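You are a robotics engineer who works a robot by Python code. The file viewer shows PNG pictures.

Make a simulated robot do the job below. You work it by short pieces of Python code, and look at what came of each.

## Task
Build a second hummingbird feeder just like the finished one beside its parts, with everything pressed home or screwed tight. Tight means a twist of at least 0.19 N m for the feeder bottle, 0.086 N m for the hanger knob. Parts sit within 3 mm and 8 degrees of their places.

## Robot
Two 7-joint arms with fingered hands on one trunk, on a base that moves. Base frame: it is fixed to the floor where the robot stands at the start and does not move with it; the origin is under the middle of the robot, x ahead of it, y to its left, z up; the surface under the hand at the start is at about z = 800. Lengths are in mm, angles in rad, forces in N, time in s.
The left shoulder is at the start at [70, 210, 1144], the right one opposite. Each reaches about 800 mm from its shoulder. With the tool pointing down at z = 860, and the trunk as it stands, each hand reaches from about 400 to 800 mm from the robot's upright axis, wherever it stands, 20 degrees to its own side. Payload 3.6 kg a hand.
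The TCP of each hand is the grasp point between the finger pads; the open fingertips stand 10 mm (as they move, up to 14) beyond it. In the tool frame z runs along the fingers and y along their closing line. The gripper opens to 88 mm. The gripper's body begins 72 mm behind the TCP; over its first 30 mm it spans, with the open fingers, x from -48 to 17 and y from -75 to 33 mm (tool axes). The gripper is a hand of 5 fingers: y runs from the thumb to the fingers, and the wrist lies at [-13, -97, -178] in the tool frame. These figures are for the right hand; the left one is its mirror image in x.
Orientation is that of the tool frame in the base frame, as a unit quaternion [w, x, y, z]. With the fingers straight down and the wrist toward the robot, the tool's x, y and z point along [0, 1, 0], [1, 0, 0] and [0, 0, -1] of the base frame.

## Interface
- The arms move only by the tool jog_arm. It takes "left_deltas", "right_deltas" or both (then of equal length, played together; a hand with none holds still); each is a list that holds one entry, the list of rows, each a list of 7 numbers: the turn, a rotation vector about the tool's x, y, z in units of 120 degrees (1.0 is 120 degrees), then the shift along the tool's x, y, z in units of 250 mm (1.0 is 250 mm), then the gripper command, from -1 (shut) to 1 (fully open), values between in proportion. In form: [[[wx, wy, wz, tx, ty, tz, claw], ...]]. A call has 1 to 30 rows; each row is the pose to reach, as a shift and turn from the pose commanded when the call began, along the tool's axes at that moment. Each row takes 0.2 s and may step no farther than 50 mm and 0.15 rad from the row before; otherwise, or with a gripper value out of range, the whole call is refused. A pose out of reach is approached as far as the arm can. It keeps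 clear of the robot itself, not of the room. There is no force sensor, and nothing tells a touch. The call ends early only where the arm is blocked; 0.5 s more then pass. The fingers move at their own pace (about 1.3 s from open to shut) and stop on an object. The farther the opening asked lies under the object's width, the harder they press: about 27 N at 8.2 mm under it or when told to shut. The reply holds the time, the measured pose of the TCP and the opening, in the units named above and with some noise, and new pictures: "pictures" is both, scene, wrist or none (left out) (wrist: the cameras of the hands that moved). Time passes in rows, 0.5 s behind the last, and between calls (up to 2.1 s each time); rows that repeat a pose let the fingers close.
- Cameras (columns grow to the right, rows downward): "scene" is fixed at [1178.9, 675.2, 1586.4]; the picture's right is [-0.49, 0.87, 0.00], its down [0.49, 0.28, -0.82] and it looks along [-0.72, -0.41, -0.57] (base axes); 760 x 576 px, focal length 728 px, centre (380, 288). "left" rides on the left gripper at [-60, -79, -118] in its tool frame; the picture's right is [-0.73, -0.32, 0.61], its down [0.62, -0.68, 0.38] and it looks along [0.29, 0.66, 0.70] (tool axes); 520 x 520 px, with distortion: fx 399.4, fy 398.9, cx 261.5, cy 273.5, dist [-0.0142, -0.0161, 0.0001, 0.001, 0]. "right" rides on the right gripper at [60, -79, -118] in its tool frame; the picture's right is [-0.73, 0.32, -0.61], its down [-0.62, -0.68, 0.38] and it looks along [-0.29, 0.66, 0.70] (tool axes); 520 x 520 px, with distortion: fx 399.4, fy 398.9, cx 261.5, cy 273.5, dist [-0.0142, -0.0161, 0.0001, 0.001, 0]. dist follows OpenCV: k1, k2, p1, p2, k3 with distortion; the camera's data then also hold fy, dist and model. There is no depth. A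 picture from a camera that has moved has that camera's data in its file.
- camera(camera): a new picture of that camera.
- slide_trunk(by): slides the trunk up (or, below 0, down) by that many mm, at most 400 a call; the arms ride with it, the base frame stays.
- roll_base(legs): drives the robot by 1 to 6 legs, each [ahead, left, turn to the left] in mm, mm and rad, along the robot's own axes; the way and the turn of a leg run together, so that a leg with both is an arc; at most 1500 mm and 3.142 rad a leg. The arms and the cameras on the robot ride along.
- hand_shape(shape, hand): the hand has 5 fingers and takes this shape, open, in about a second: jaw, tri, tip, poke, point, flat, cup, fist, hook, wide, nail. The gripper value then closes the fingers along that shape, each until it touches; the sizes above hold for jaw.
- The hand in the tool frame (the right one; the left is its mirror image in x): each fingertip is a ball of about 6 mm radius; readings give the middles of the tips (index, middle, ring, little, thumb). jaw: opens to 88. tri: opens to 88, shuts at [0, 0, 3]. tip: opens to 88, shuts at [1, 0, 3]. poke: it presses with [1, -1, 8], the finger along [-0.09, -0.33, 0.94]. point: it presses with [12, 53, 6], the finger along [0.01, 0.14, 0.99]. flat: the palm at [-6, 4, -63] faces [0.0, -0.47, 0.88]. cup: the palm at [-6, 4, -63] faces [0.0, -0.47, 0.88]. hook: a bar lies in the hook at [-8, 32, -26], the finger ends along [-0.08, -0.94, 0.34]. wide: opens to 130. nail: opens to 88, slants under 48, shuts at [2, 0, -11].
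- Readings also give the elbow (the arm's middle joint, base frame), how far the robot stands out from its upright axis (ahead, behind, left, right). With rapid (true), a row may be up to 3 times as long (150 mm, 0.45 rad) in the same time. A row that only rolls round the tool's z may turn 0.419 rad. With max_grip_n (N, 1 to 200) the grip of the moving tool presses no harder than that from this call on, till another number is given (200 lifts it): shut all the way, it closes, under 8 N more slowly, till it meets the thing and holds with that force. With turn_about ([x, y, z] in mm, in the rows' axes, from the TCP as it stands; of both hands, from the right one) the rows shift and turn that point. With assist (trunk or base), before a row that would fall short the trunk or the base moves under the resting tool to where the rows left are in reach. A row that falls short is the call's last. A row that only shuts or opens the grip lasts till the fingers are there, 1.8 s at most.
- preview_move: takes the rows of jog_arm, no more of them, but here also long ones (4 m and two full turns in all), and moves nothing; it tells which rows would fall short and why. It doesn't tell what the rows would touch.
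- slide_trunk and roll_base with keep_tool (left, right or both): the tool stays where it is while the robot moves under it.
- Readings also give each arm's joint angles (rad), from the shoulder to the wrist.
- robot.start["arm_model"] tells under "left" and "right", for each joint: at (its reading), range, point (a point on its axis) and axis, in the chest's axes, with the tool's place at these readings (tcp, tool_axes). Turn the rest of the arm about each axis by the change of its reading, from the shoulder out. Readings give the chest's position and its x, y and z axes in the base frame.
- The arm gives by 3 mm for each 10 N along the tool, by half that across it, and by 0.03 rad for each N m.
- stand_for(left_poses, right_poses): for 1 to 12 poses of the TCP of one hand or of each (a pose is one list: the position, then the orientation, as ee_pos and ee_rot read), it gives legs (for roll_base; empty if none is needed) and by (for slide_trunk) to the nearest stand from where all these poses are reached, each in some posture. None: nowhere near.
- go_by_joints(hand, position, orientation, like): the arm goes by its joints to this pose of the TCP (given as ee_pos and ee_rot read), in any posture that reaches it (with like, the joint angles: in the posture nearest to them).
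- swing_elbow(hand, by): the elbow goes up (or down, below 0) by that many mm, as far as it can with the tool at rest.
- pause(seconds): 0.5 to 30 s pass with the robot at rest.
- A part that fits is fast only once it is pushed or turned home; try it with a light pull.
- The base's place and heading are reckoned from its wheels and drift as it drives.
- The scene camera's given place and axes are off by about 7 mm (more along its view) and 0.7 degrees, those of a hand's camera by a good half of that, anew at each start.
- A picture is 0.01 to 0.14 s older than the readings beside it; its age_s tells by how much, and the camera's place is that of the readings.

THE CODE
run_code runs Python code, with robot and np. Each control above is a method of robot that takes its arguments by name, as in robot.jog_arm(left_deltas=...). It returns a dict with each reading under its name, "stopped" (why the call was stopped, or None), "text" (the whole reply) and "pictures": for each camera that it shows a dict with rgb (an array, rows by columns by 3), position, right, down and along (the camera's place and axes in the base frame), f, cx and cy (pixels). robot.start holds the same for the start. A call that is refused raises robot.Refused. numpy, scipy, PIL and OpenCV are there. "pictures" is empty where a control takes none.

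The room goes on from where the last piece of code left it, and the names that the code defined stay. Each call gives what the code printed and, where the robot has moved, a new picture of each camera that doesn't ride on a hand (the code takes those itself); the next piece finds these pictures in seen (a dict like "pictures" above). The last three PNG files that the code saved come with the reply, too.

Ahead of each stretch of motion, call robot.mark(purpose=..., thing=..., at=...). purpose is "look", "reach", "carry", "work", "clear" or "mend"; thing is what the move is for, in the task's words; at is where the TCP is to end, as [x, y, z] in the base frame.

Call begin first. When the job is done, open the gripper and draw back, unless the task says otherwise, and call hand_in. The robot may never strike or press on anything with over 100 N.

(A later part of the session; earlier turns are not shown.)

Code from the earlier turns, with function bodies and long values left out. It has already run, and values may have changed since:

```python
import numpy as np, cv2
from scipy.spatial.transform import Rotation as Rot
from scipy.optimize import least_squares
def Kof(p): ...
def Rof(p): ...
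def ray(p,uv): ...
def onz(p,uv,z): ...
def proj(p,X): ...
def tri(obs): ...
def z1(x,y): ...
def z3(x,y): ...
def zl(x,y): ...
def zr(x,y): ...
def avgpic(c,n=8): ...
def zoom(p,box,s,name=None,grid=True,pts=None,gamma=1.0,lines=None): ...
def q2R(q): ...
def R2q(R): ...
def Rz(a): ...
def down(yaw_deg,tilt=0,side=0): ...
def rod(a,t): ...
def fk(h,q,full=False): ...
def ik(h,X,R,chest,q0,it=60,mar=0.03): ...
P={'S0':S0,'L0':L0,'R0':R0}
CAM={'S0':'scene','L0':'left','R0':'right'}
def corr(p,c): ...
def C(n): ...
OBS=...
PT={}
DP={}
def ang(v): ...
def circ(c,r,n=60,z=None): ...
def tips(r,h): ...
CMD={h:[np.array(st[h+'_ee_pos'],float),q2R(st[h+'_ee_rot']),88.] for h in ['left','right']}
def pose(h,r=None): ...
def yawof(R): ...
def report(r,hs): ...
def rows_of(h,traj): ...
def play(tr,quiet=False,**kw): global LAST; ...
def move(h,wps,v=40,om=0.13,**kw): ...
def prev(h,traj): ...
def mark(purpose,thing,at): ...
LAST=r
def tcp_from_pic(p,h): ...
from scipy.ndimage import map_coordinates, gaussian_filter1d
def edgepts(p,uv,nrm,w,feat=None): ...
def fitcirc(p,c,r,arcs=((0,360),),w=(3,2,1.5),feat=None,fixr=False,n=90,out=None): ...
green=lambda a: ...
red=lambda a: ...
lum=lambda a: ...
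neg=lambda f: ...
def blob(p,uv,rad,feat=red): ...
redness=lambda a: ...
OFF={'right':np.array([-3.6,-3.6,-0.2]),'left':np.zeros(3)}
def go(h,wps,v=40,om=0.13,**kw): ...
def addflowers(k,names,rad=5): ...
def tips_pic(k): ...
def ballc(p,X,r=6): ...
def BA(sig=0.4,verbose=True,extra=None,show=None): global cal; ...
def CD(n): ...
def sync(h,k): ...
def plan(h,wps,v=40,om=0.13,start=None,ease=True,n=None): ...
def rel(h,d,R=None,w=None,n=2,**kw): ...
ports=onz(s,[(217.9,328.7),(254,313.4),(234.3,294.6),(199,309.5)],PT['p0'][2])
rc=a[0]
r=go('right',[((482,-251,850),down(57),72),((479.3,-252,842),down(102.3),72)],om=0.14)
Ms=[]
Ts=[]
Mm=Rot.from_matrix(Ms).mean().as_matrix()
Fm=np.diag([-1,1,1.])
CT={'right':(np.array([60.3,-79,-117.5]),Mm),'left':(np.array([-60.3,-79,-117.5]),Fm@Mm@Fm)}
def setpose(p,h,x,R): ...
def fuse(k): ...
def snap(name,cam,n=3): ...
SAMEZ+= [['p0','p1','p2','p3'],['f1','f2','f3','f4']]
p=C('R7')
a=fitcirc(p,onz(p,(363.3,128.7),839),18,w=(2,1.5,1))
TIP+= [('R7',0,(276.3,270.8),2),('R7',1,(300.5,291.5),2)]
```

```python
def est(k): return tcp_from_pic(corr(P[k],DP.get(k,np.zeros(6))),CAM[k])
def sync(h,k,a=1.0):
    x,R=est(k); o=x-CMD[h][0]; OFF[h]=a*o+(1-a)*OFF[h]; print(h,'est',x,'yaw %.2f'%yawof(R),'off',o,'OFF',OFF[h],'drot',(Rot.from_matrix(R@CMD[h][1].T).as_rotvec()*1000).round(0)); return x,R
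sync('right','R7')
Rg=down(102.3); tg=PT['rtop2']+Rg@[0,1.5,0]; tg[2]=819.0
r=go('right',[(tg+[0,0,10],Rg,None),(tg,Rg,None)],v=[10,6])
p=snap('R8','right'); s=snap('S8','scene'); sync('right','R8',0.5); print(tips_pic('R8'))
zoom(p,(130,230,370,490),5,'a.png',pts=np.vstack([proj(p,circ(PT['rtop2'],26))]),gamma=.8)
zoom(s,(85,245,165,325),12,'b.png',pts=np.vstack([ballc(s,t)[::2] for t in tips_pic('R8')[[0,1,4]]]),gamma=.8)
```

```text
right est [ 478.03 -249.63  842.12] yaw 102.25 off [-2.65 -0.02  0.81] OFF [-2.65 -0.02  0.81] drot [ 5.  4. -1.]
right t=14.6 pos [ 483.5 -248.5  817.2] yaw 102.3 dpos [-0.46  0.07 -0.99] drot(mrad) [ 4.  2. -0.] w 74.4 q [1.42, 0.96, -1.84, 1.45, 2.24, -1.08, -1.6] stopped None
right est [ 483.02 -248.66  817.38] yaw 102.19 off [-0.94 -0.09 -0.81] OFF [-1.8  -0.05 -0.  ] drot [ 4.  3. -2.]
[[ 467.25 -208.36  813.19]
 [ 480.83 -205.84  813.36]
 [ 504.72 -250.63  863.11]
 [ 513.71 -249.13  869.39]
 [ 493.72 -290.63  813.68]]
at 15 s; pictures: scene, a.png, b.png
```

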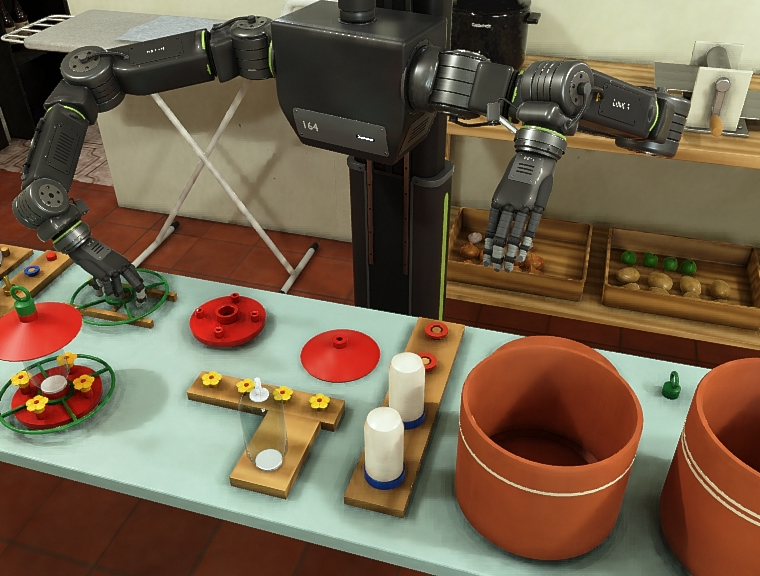

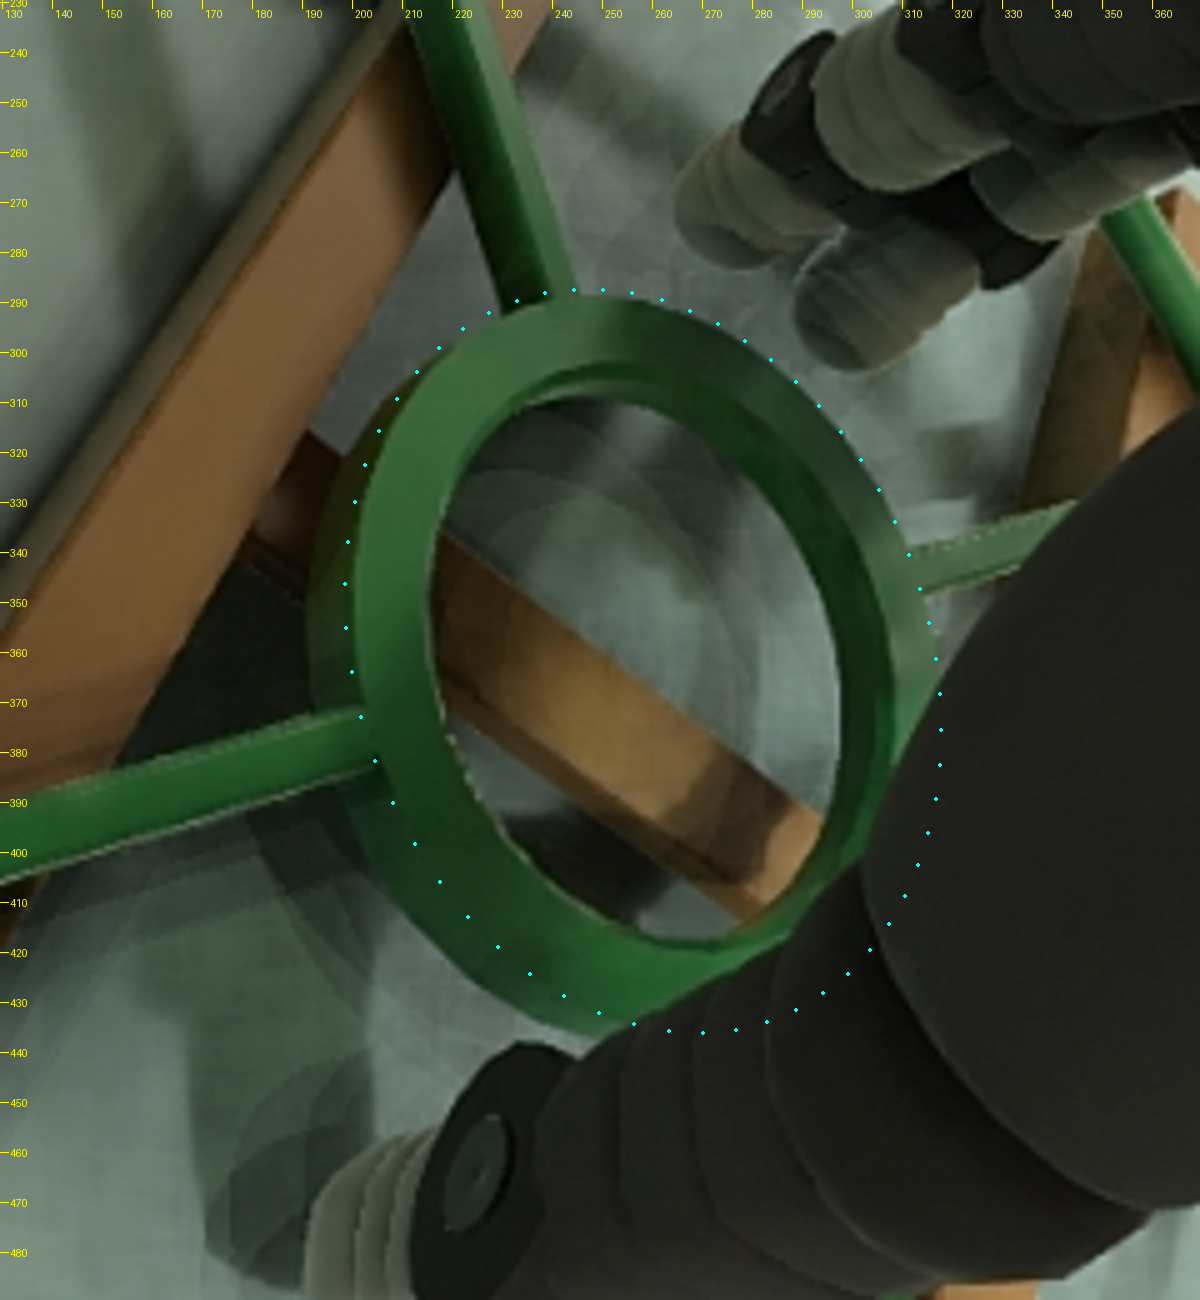

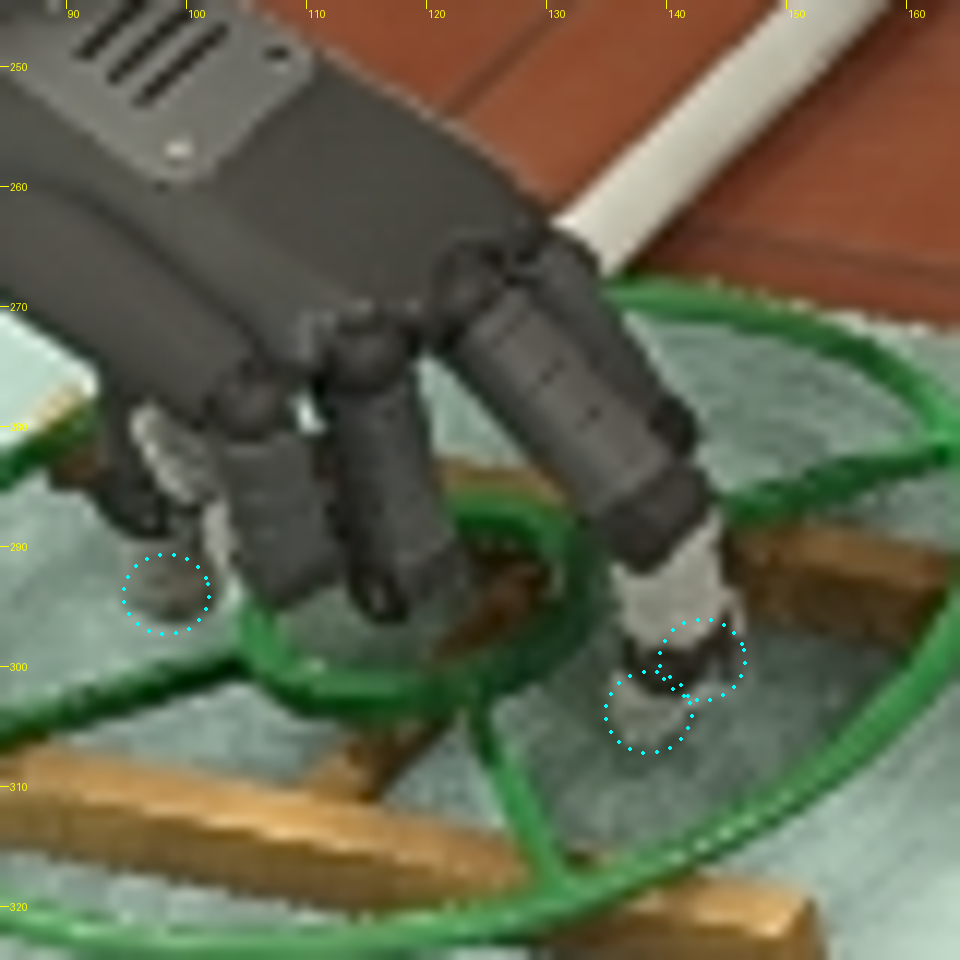

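```python
x0,R0_,_=CMD['right']
r=play({'right':[(x0+[-0.6,0,1.0],R0_,36)]*5},max_grip_n=8)
print(r['right_fingertips'])
p=snap('R9','right'); x,R=sync('right','R9',0.3); print(tips_pic('R9'))
a=fitcirc(p,PT['rtop2'],26,feat=neg(green),arcs=((15,45),(68,80),(122,138),(158,185)),fixr=True,w=(5,3,2)); print(a, R.T@(a[0]-x))
zoom(p,(130,230,370,490),5,'a.png',pts=np.vstack([proj(p,circ(a[0],26))]),gamma=.8)
```

```text
right t=16.2 pos [ 481.8 -250.   817.6] yaw 102.3 dpos [-1.56 -1.43 -1.59] drot(mrad) [ 2.  2. -0.] w 45.2 q [1.42, 0.97, -1.84, 1.45, 2.24, -1.08, -1.6] stopped None
[[8.2, 26.0, 3.9], [-7.1, 26.3, 2.8], [-20.9, -6.4, -50.9], [-29.8, -6.9, -55.7], [0.0, -31.4, 3.1]]
right est [ 481.52 -249.3   818.09] yaw 102.21 off [-1.84 -0.73 -1.1 ] OFF [-1.81 -0.26 -0.33] drot [ 3.  2. -2.]
[[ 468.   -225.61  814.29]
 [ 482.89 -222.08  815.36]
 [ 503.43 -251.29  868.93]
 [ 512.24 -249.91  873.71]
 [ 488.15 -279.98  814.88]]
(array([ 482.6 , -249.45,  820.  ]), 26, array([268.91, 359.7 ]), np.float64(0.13381499710716582)) [-1.01 -0.36 -1.92]
at 16 s; pictures: scene, a.png
```

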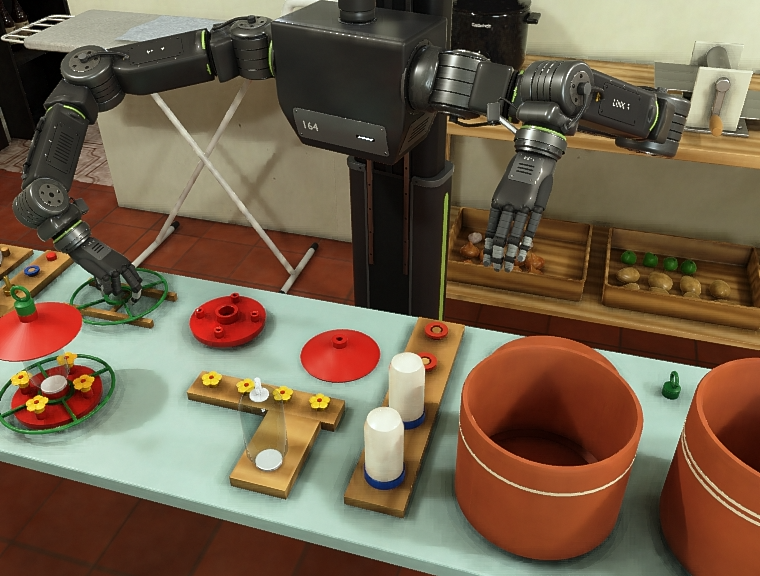

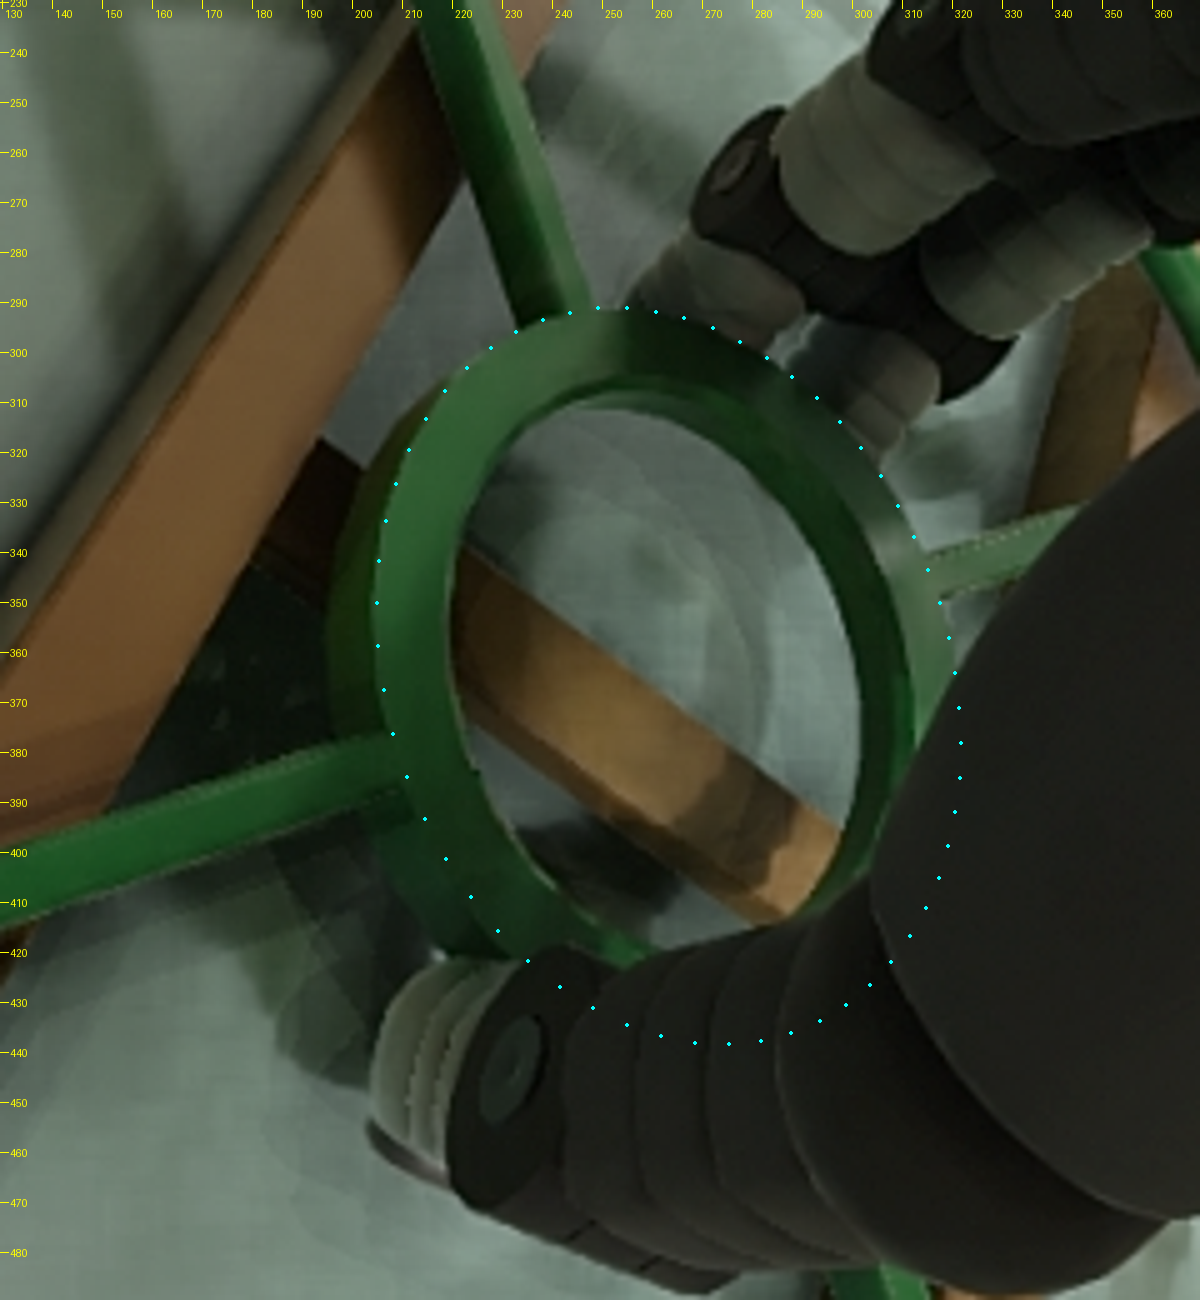

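```python
mark('carry','perch ring',(444,-36,832))
r=go('right',[((481,-248,850),Rg,None)],v=10)
p=snap('R10','right'); x,R=sync('right','R10',0.3); print(r['right_fingertips'])
c0=x+R@[-1,-.4,-1.9]
a=fitcirc(p,c0,26,feat=neg(green),arcs=((15,45),(68,80),(122,138),(158,185)),fixr=True,w=(5,3,2)); print(a, R.T@(a[0]-x))
zoom(p,(0,0,520,520),2,'a.png',pts=np.vstack([proj(p,circ(a[0],26)),proj(p,circ(a[0]-[0,0,3],82.5))]),gamma=.8)
```

```text
right t=17.7 pos [ 480.6 -249.   850.6] yaw 102.1 dpos [-2.21 -1.26  0.27] drot(mrad) [ 4.  2. -4.] w 45.0 q [1.53, 1.0, -1.88, 1.52, 2.26, -1.12, -1.54] stopped None
right est [ 481.03 -248.04  850.85] yaw 102.11 off [-1.78 -0.29  0.51] OFF [-1.8  -0.27 -0.08] drot [ 4.  1. -3.]
[[8.2, 26.0, 3.9], [-7.1, 26.3, 2.8], [-21.1, -5.1, -54.1], [-29.7, -5.3, -58.2], [0.0, -31.4, 3.1]]
(array([ 482.46, -247.87,  852.74]), 26, array([269.93, 359.83]), np.float64(0.1522892070227435)) [-1.43 -0.13 -1.9 ]
at 18 s; pictures: scene, a.png
```

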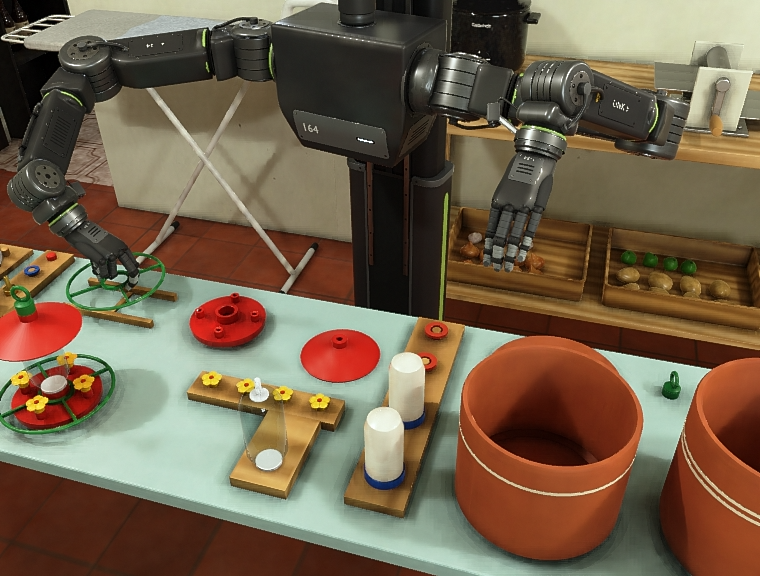

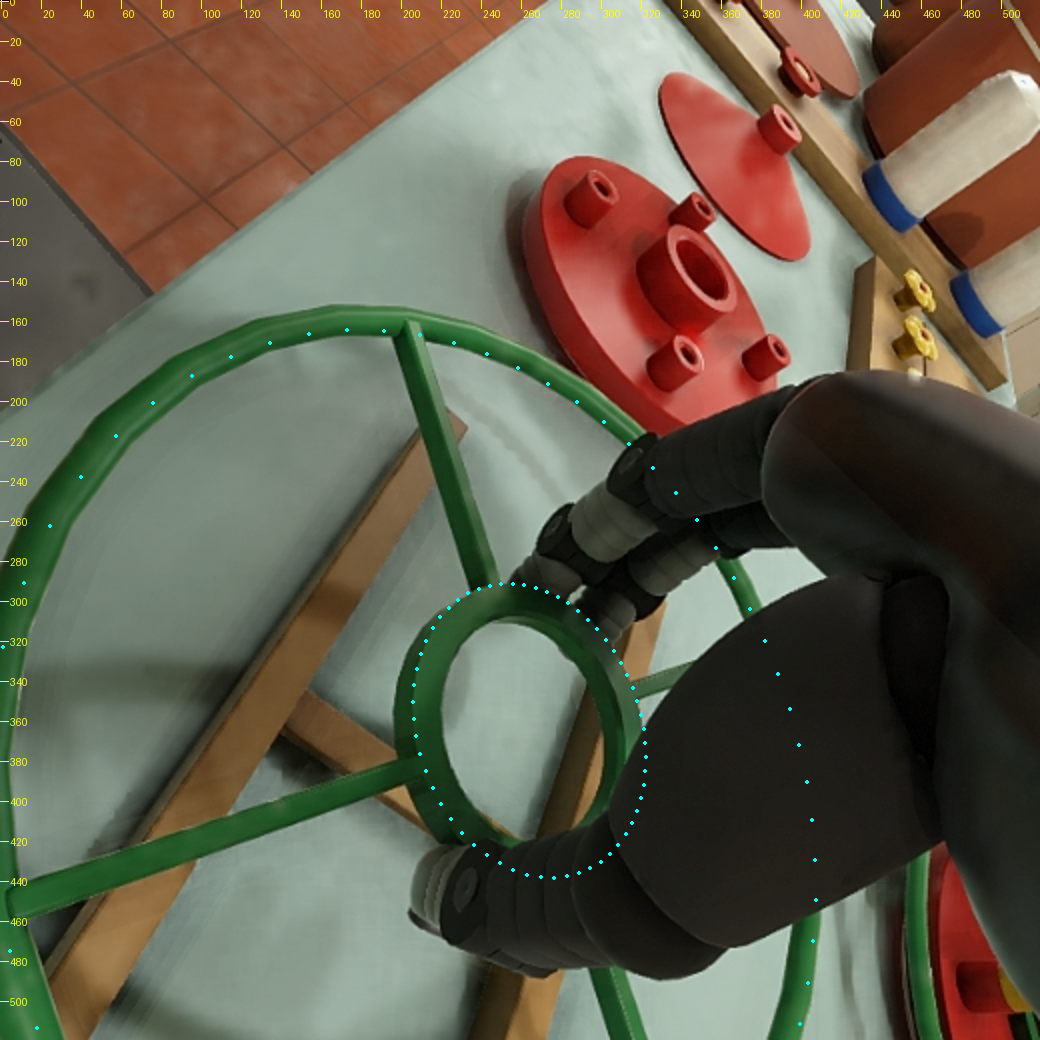

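```python
ringT=np.array([-1.4,-0.1,-1.9]); hubc=np.array([443.6,-36.6,836.])
Rp=down(112.2); tg=hubc-Rp@ringT; tg[2]=858
r=go('right',[((470,-190,866),down(105),None),(tg+[3,-20,8],down(111),None),(tg,Rp,None)],v=[30,35,15])
p=snap('R11','right'); s=snap('S11','scene'); x,R=sync('right','R11',0.5); print(r['right_fingertips'])
zoom(p,(0,0,520,520),2,'a.png',pts=np.vstack([proj(p,circ(x+R@ringT,26)),proj(p,circ(hubc,18.5)),proj(p,[PT[n] for n in ['p0','p1','p2','p3','f1','f3','f4','rooft']])]),gamma=.8)
zoom(s,(165,240,295,355),8,'b.png',gamma=.8)
```

```text
right t=20.0 pos [440.8 -37.5 858.7] yaw 112.3 dpos [-3.26 -0.73  0.62] drot(mrad) [-4. -1.  1.] w 34.9 q [1.54, 0.59, -1.88, 1.69, 2.12, -0.89, -1.15] stopped None
right est [441.54 -36.86 858.78] yaw 112.24 off [-2.52 -0.09  0.7 ] OFF [-2.16 -0.18  0.31] drot [-4. -1.  1.]
[[7.3, 23.7, 3.3], [-7.0, 23.8, 4.1], [-21.4, -6.4, -47.4], [-30.8, -6.7, -52.3], [0.9, -23.9, 2.4]]
at 20 s; pictures: scene, a.png, b.png
```

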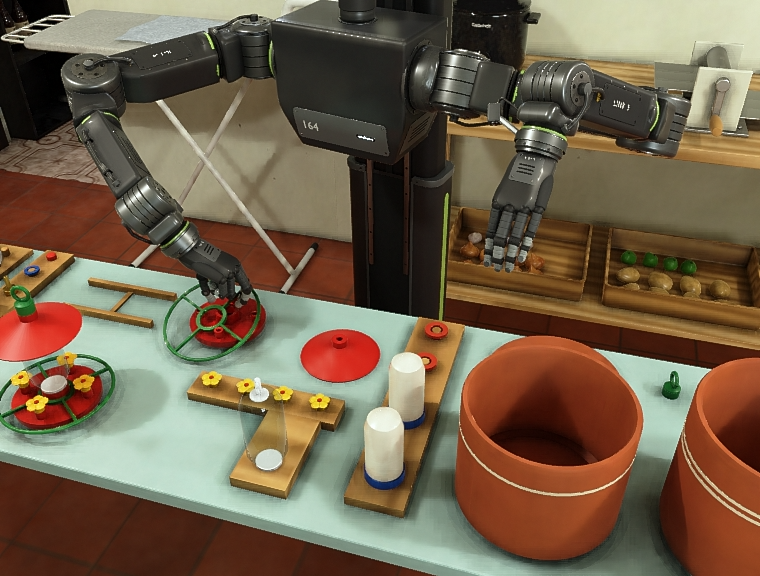

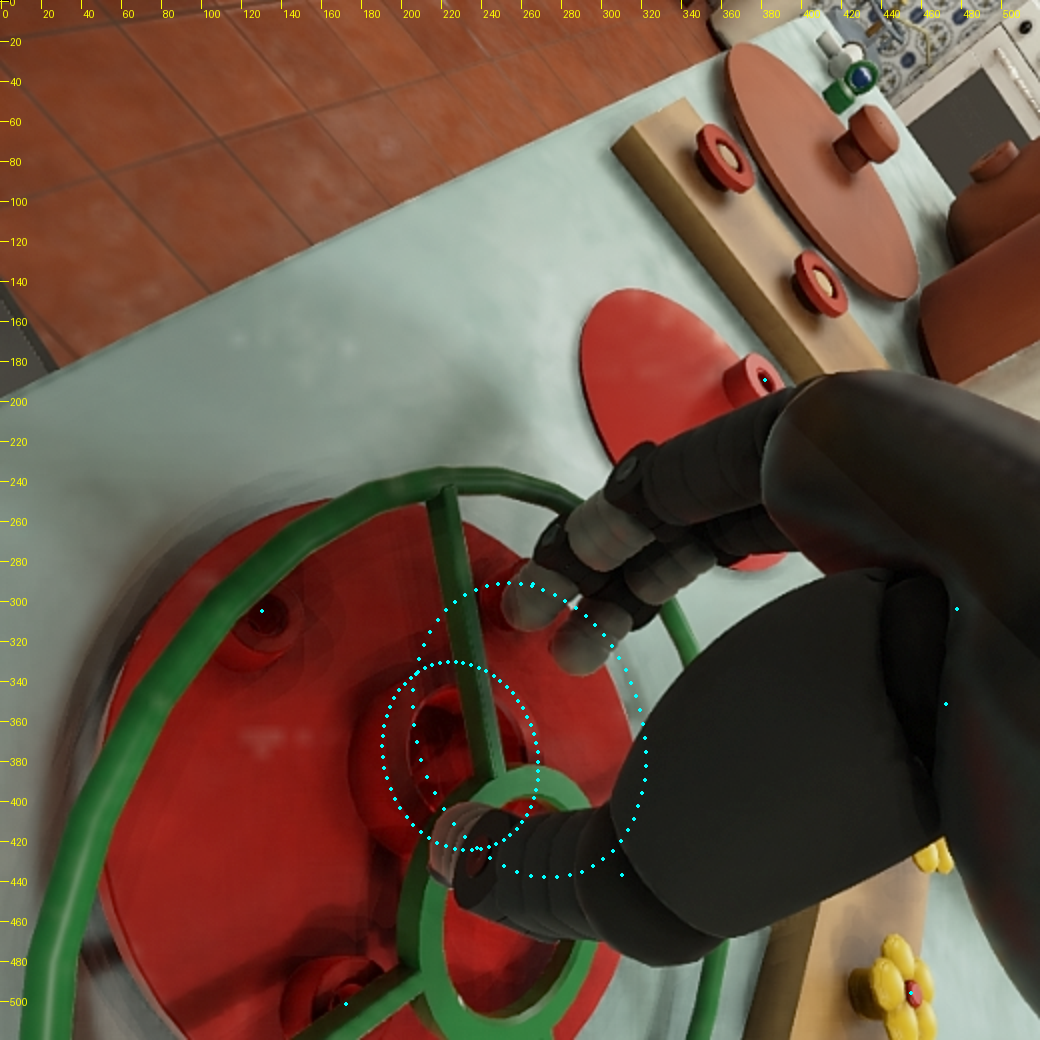

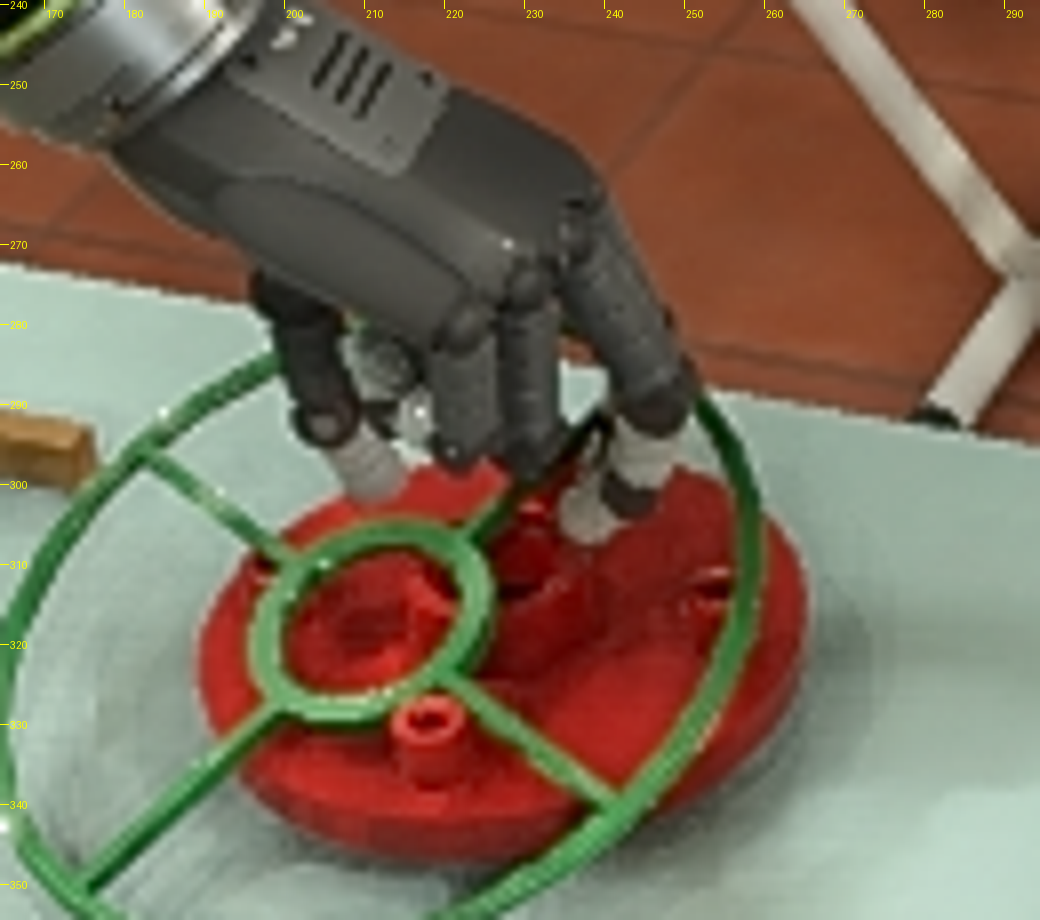

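```python
s=snap('S11','scene',10); p=C('R11')
def greenmask(p):
    a=p['rgb'].astype(float); return (a[...,1]-np.maximum(a[...,0],a[...,2]))/(a[...,1]+15)
def ringmodel(v,n=72):
    R=Rot.from_rotvec([v[3],v[4],0]).as_matrix()@Rz(v[5]); t=np.linspace(0,2*np.pi,n,endpoint=False); U=np.c_[np.cos(t),np.sin(t),0*t]
    rim=82.3*U; hub=23*U[::3]; sp=np.vstack([np.outer(np.linspace(28,80,12),[np.cos(a),np.sin(a),0]) for a in np.arange(4)*np.pi/2])
    return [v[:3]+x@R.T for x in (rim,hub,sp)],R
def ringpts(v,loc):
    R=Rot.from_rotvec([v[3],v[4],0]).as_matrix()@Rz(v[5]); return v[:3]+np.array(loc,float)@R.T
obs=[(s,(0,-82.3,0),(182.5,296)),(s,(0,82.3,0),(241.5,340.8)),(s,(82.3,0,0),(174.8,351)),(s,(0,0,0),(211,317)),(p,(-82.3,0,0),(220,241))]
def f(v):
    r=[proj(c,ringpts(v,l))-uv for c,l,uv in obs]
    rim=proj(p,ringmodel(v,720)[0][0])
    r.append([np.min(np.linalg.norm(rim-uv,axis=1)) for uv in [(22,515),(45,420),(100,317),(160,262),(270,245),(340,322),(357,490)]])
    return np.concatenate(r)
sol=least_squares(f,[475,-55,835,0,.2,-.3]); v=sol.x; print(v,np.degrees(v[3:]),sol.fun.round(1))
M_,Rr=ringmodel(v); print('normal',Rr[:,2],'rim z',M_[0][:,2].min(),M_[0][:,2].max())
zoom(s,(150,265,280,375),9,'a.png',pts=np.vstack([proj(s,np.vstack(M_)),proj(s,[PT[n] for n in ['p0','p1','p2','p3']])]),gamma=.8)
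zoom(p,(0,200,400,520),3,'b.png',pts=proj(p,np.vstack(M_)),gamma=.7)
vr=v
```

```text
[472.35 -46.06 835.87   0.     0.32  -0.25] [  0.26  18.21 -14.51] [-1.1 -0.8  0.4  1.2 -2.2  0.6 -0.4  0.8 -1.5 -0.8  1.4  1.4  0.4  0.9  0.9  1.8  0.3]
normal [ 0.31 -0.    0.95] rim z 810.1658161863088 861.582415307965
at 20 s; pictures: a.png, b.png
```

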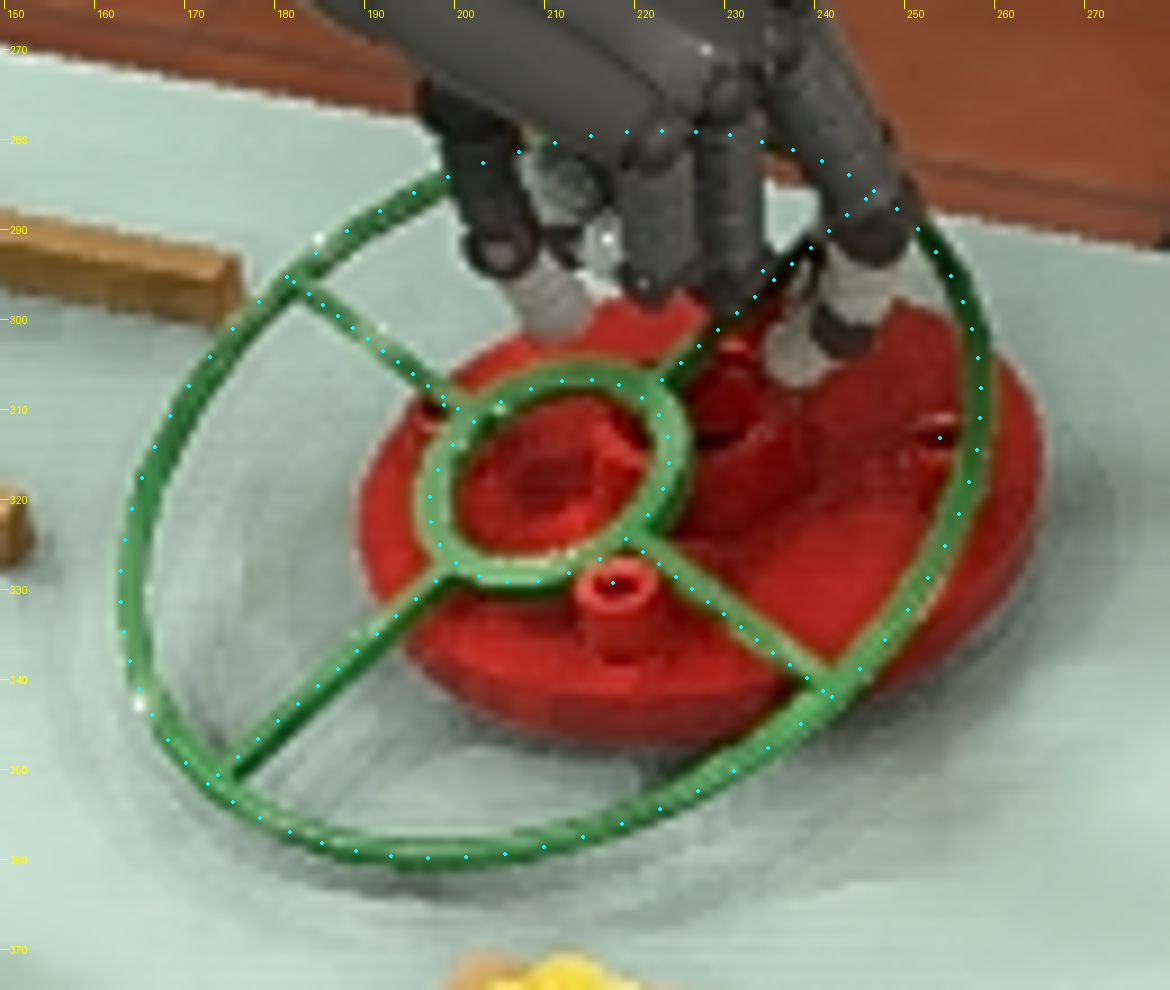

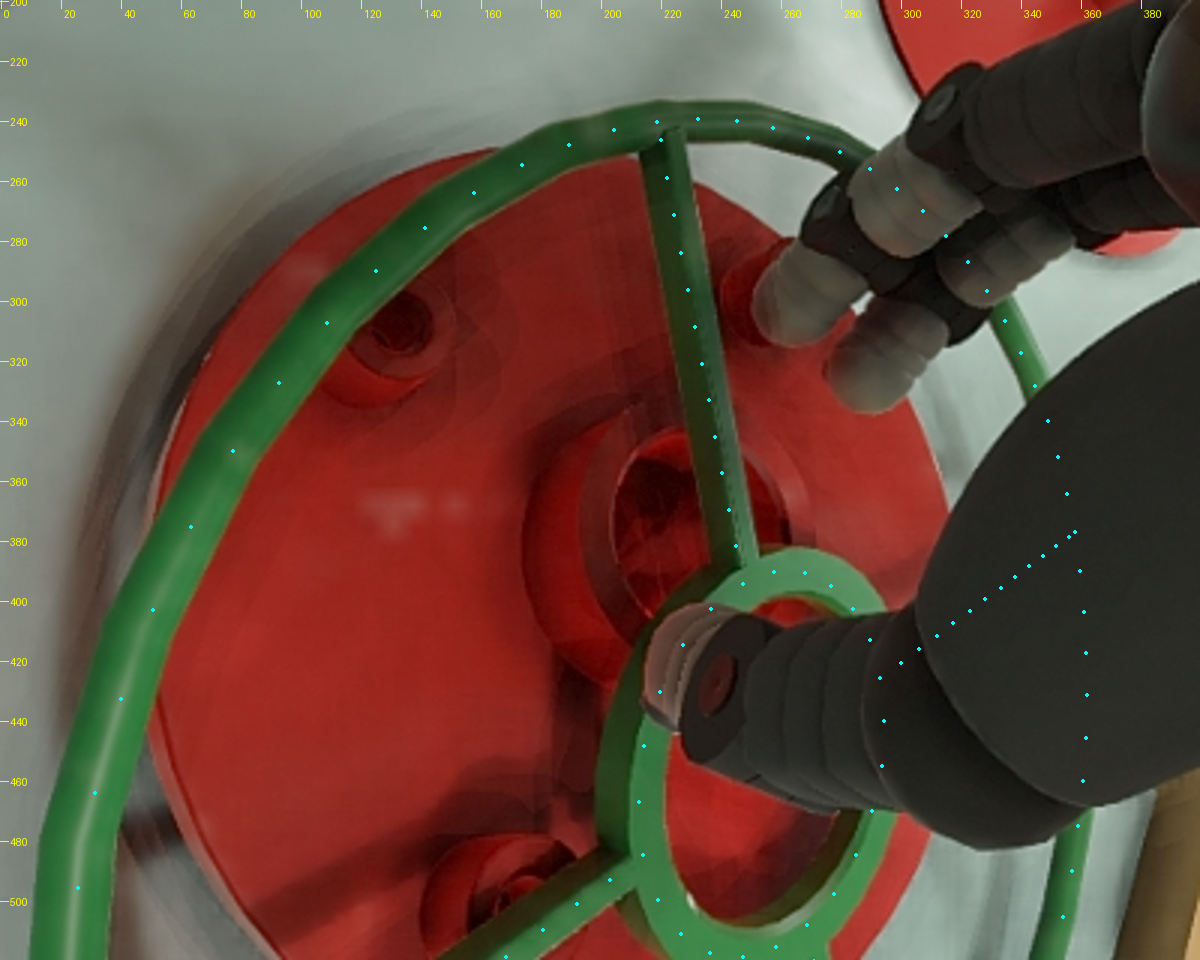

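```python
def gness(a): return (a[...,1]-np.maximum(a[...,0],a[...,2]))/(a[...,1]+25)
def rimobs(p,v,n=96,w=None):
    a=gness(p['rgb'].astype(float)); t=np.linspace(0,2*np.pi,n,endpoint=False); U=np.c_[np.cos(t),np.sin(t),0*t]
    X=ringpts(v,82.3*U); uv=proj(p,X); tg=proj(p,ringpts(v,82.3*U+.1*np.c_[-U[:,1],U[:,0],0*t]))-uv; nr=np.c_[tg[:,1],-tg[:,0]]; nr/=np.linalg.norm(nr,axis=1)[:,None]
    dep=(X-p['position'])@p['along']; out=[]
    for i in range(n):
        hw=2.5*p['f']/dep[i]; W=hw*2+(w or 8); ts=np.arange(-W,W,.25); G=uv[i]+ts[:,None]*nr[i]
        if G.min()<1 or G[:,0].max()>a.shape[1]-2 or G[:,1].max()>a.shape[0]-2: continue
        g=map_coordinates(a,[G[:,1],G[:,0]],order=1); 
        if g.max()<.2: continue
        m=g>max(.16,(g.max()+np.percentile(g,20))*.42); idx=np.flatnonzero(m)
        if len(idx)<3 or idx[0]==0 or idx[-1]==len(ts)-1: continue
        wd=ts[idx[-1]]-ts[idx[0]]
        if not 1.5*hw<wd<2.7*hw: continue
        out.append((uv[i]+nr[i]*(ts[idx[-1]]+ts[idx[0]])/2))
    return np.array(out)
def fitring(ps,v,rad=82.3,pts=()):
    v=np.array(v,float)
    for it in range(3):
        ob=[rimobs(p,v,w=[8,4,3][it] if p['f']<500 else 2) for p in ps]
        def f(x):
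            R=Rot.from_rotvec([x[3],x[4],0]).as_matrix(); r=[]
            for p,o in zip(ps,ob):
                d=ray(p,o); t=((x[:3]-p['position'])@R[:,2])/(d@R[:,2]); X=p['position']+d*t[:,None]-x[:3]
                r.append((np.linalg.norm(X,axis=1)-rad)*(1 if p['f']<500 else .35))
            r.append([(x[5]-v[5])*1e-2])
            for p,l,uv in pts: r.append((proj(p,ringpts(x,l))-uv)*.1)
            return np.concatenate(r)
        s=least_squares(f,v,loss='soft_l1',f_scale=.3); v=s.x
    return v,[len(o) for o in ob],np.median(np.abs(s.fun))
for k,c in [('R1',PT['ringc']),('R2',PT['ringc']),('R4',PT['ringc']),('R5',PT['ringc']-[4,1,0]),('R7',PT['rtop2']-[0,0,3]),('R8',PT['rtop2']-[0,0,3]),('R9',PT['rtop2']-[0,0,2]),('R10',np.array([482.4,-248,851]))]:
    v,n,e=fitring([CD(k)],np.r_[c,0,0,0]); R=Rot.from_rotvec([v[3],v[4],0]).as_matrix(); T=(tips_pic(k)[[0,1,4]]+est(k)[0]-tcp_from_pic(P[k],'right')[0]-v[:3])@R
    print(k,v[:3],np.degrees(v[3:5]),n,round(e,2),'tips r',np.hypot(T[:,0],T[:,1]),'z',T[:,2])
v,n,e=fitring([C('R11'),C('S11')],vr); print(v[:3],np.degrees(v[3:]),n,e)
```

```text
R1 [ 487.24 -249.24  816.01] [ 0.5  -0.12] [43] 0.09 tips r [60.68 55.95 50.37] z [142.64 145.38 145.81]
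R2 [ 487.07 -249.26  816.76] [ 0.67 -0.  ] [35] 0.08 tips r [40.38 40.6  43.09] z [45.59 46.23 46.58]
R4 [ 487.63 -248.86  816.13] [0.24 0.1 ] [34] 0.1 tips r [37.   37.3  39.03] z [4.42 4.37 4.2 ]
R5 [ 483.36 -249.96  816.32] [ 0.43 -0.28] [32] 0.09 tips r [29.74 29.11 28.63] z [2.61 3.1  4.27]
R7 [ 481.96 -249.64  816.96] [-0.32 -0.04] [33] 0.11 tips r [44.76 43.16 42.61] z [21.23 21.41 21.19]
R8 [ 482.54 -249.14  816.3 ] [-0.23 -0.12] [36] 0.11 tips r [43.56 43.35 42.96] z [-2.91 -2.76 -2.81]
R9 [ 482.5  -249.66  817.41] [ 0.49 -0.03] [35] 0.13 tips r [28.06 27.56 30.86] z [-3.32 -2.29 -2.28]
R10 [ 481.8  -247.12  849.85] [0.62 1.26] [34] 0.14 tips r [26.81 26.28 32.17] z [-3.36 -1.98 -1.76]
[471.95 -45.7  834.95] [  1.16  18.6  -14.51] [28, 53] 0.24055351929392932
at 20 s; pictures: none, as the robot has not moved
```

```python
vr=v.copy(); Rt=Rot.from_rotvec([vr[3],vr[4],0]).as_matrix(); nrm=Rt[:,2]; Rg=Rt@down(122)
tg=vr[:3]+3.0*nrm+Rg@[0,1.5,0]
wp=[((450,-39,870),None,36),(tg+26*nrm,Rg,66)]
prev('right',plan('right',wp+[(tg,Rg,66)]))
mark('mend','perch ring',tg)
r=go('right',[((447,-38,869),down(114),None),(tg+22*nrm,Rg,66)],v=[12,15],om=0.11)
p=snap('R12','right'); s=snap('S12','scene'); x,R=sync('right','R12',0.5); print(r['right_fingertips'])
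v,n,e=fitring([C('R12')],vr); print(v[:3],np.degrees(v[3:]),n,e,'in tool',R.T@(v[:3]-x))
zoom(p,(0,100,420,520),3,'a.png',pts=proj(p,np.vstack(ringmodel(v)[0])),gamma=.7)
```

```text
every row is in reach
right fingertips at the last pose, as now bent (base frame): [[451.0, -28.0, 841.0], [462.0, -21.0, 837.0], [505.0, -40.0, 876.0], [514.0, -36.0, 878.0], [481.0, -65.0, 831.0]]
right t=21.8 pos [479.4 -47.6 858.6] yaw 120.8 dpos [-1.94 -2.86 -0.01] drot(mrad) [-1. -2.  4.] w 65.7 q [1.48, 0.33, -1.91, 1.05, 2.56, -1.41, -1.57] stopped None
right est [478.92 -46.79 858.69] yaw 120.76 off [-2.42 -2.05  0.08] OFF [-2.29 -1.11  0.19] drot [-0. -1.  4.]
[[7.1, 38.1, 3.2], [-6.6, 38.7, 4.0], [-21.4, -6.4, -47.4], [-30.8, -6.7, -52.3], [0.1, -39.5, 2.1]]
[473.04 -47.32 834.39] [  1.35  19.68 -14.51] [32] 0.11479787666807795 in tool [-1.3  -2.   24.89]
at 22 s; pictures: scene, a.png
```

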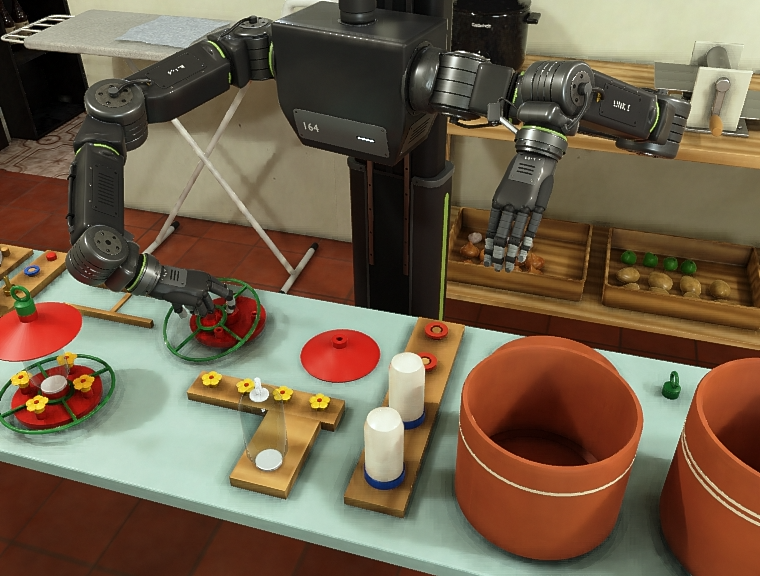

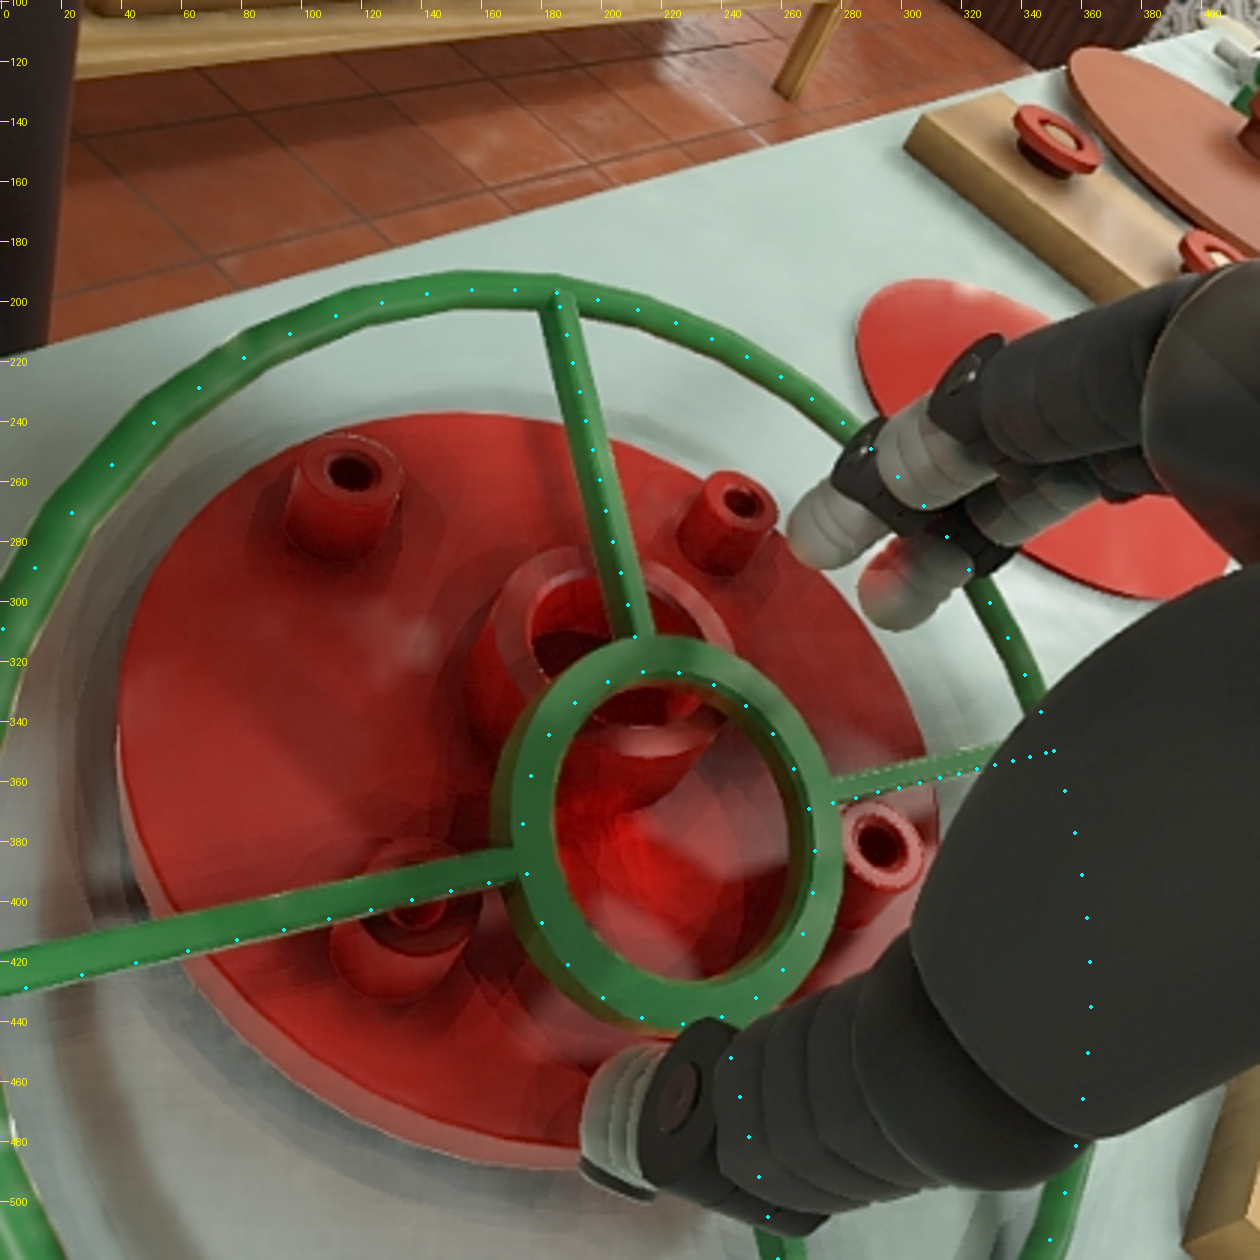

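```python
def ringtool(k,v0):
    v,n,e=fitring([C(k)],v0); x,R=tcp_from_pic(P[k],'right'); N=Rot.from_rotvec([v[3],v[4],0]).as_matrix()[:,2]
    print(k,'ring',v[:3],np.degrees(v[3:5]),n,round(e,2),'in tool',R.T@(v[:3]-x),'normal in tool',R.T@N); return v,R.T@(v[:3]-x)
r=rel('right',R@np.array([-1.3,-0.5,21.4]),n=4)
p=snap('R13','right'); x,R=sync('right','R13',0.5); print(r['right_fingertips'])
v,t=ringtool('R13',v)
zoom(p,(130,200,380,490),4,'a.png',pts=proj(p,np.vstack(ringmodel(v)[0])),gamma=.7)
```

```text
right t=23.0 pos [473.5 -45.8 837.7] yaw 120.7 dpos [-2.32 -1.73 -0.2 ] drot(mrad) [-2. -2.  2.] w 65.7 q [1.44, 0.32, -1.9, 1.04, 2.53, -1.39, -1.58] stopped None
right est [474.43 -45.33 837.85] yaw 120.65 off [-1.39 -1.25 -0.05] OFF [-1.84 -1.18  0.07] drot [-2. -1.  2.]
[[7.1, 38.1, 3.2], [-6.6, 38.7, 4.0], [-21.4, -6.4, -47.4], [-30.8, -6.7, -52.3], [0.1, -39.5, 2.1]]
R13 ring [472.74 -47.49 833.86] [ 1.61 19.7 ] [32] 0.11 in tool [ 1.48 -1.71  4.27] normal in tool [-0.01 -0.02 -1.  ]
at 23 s; pictures: scene, a.png
```

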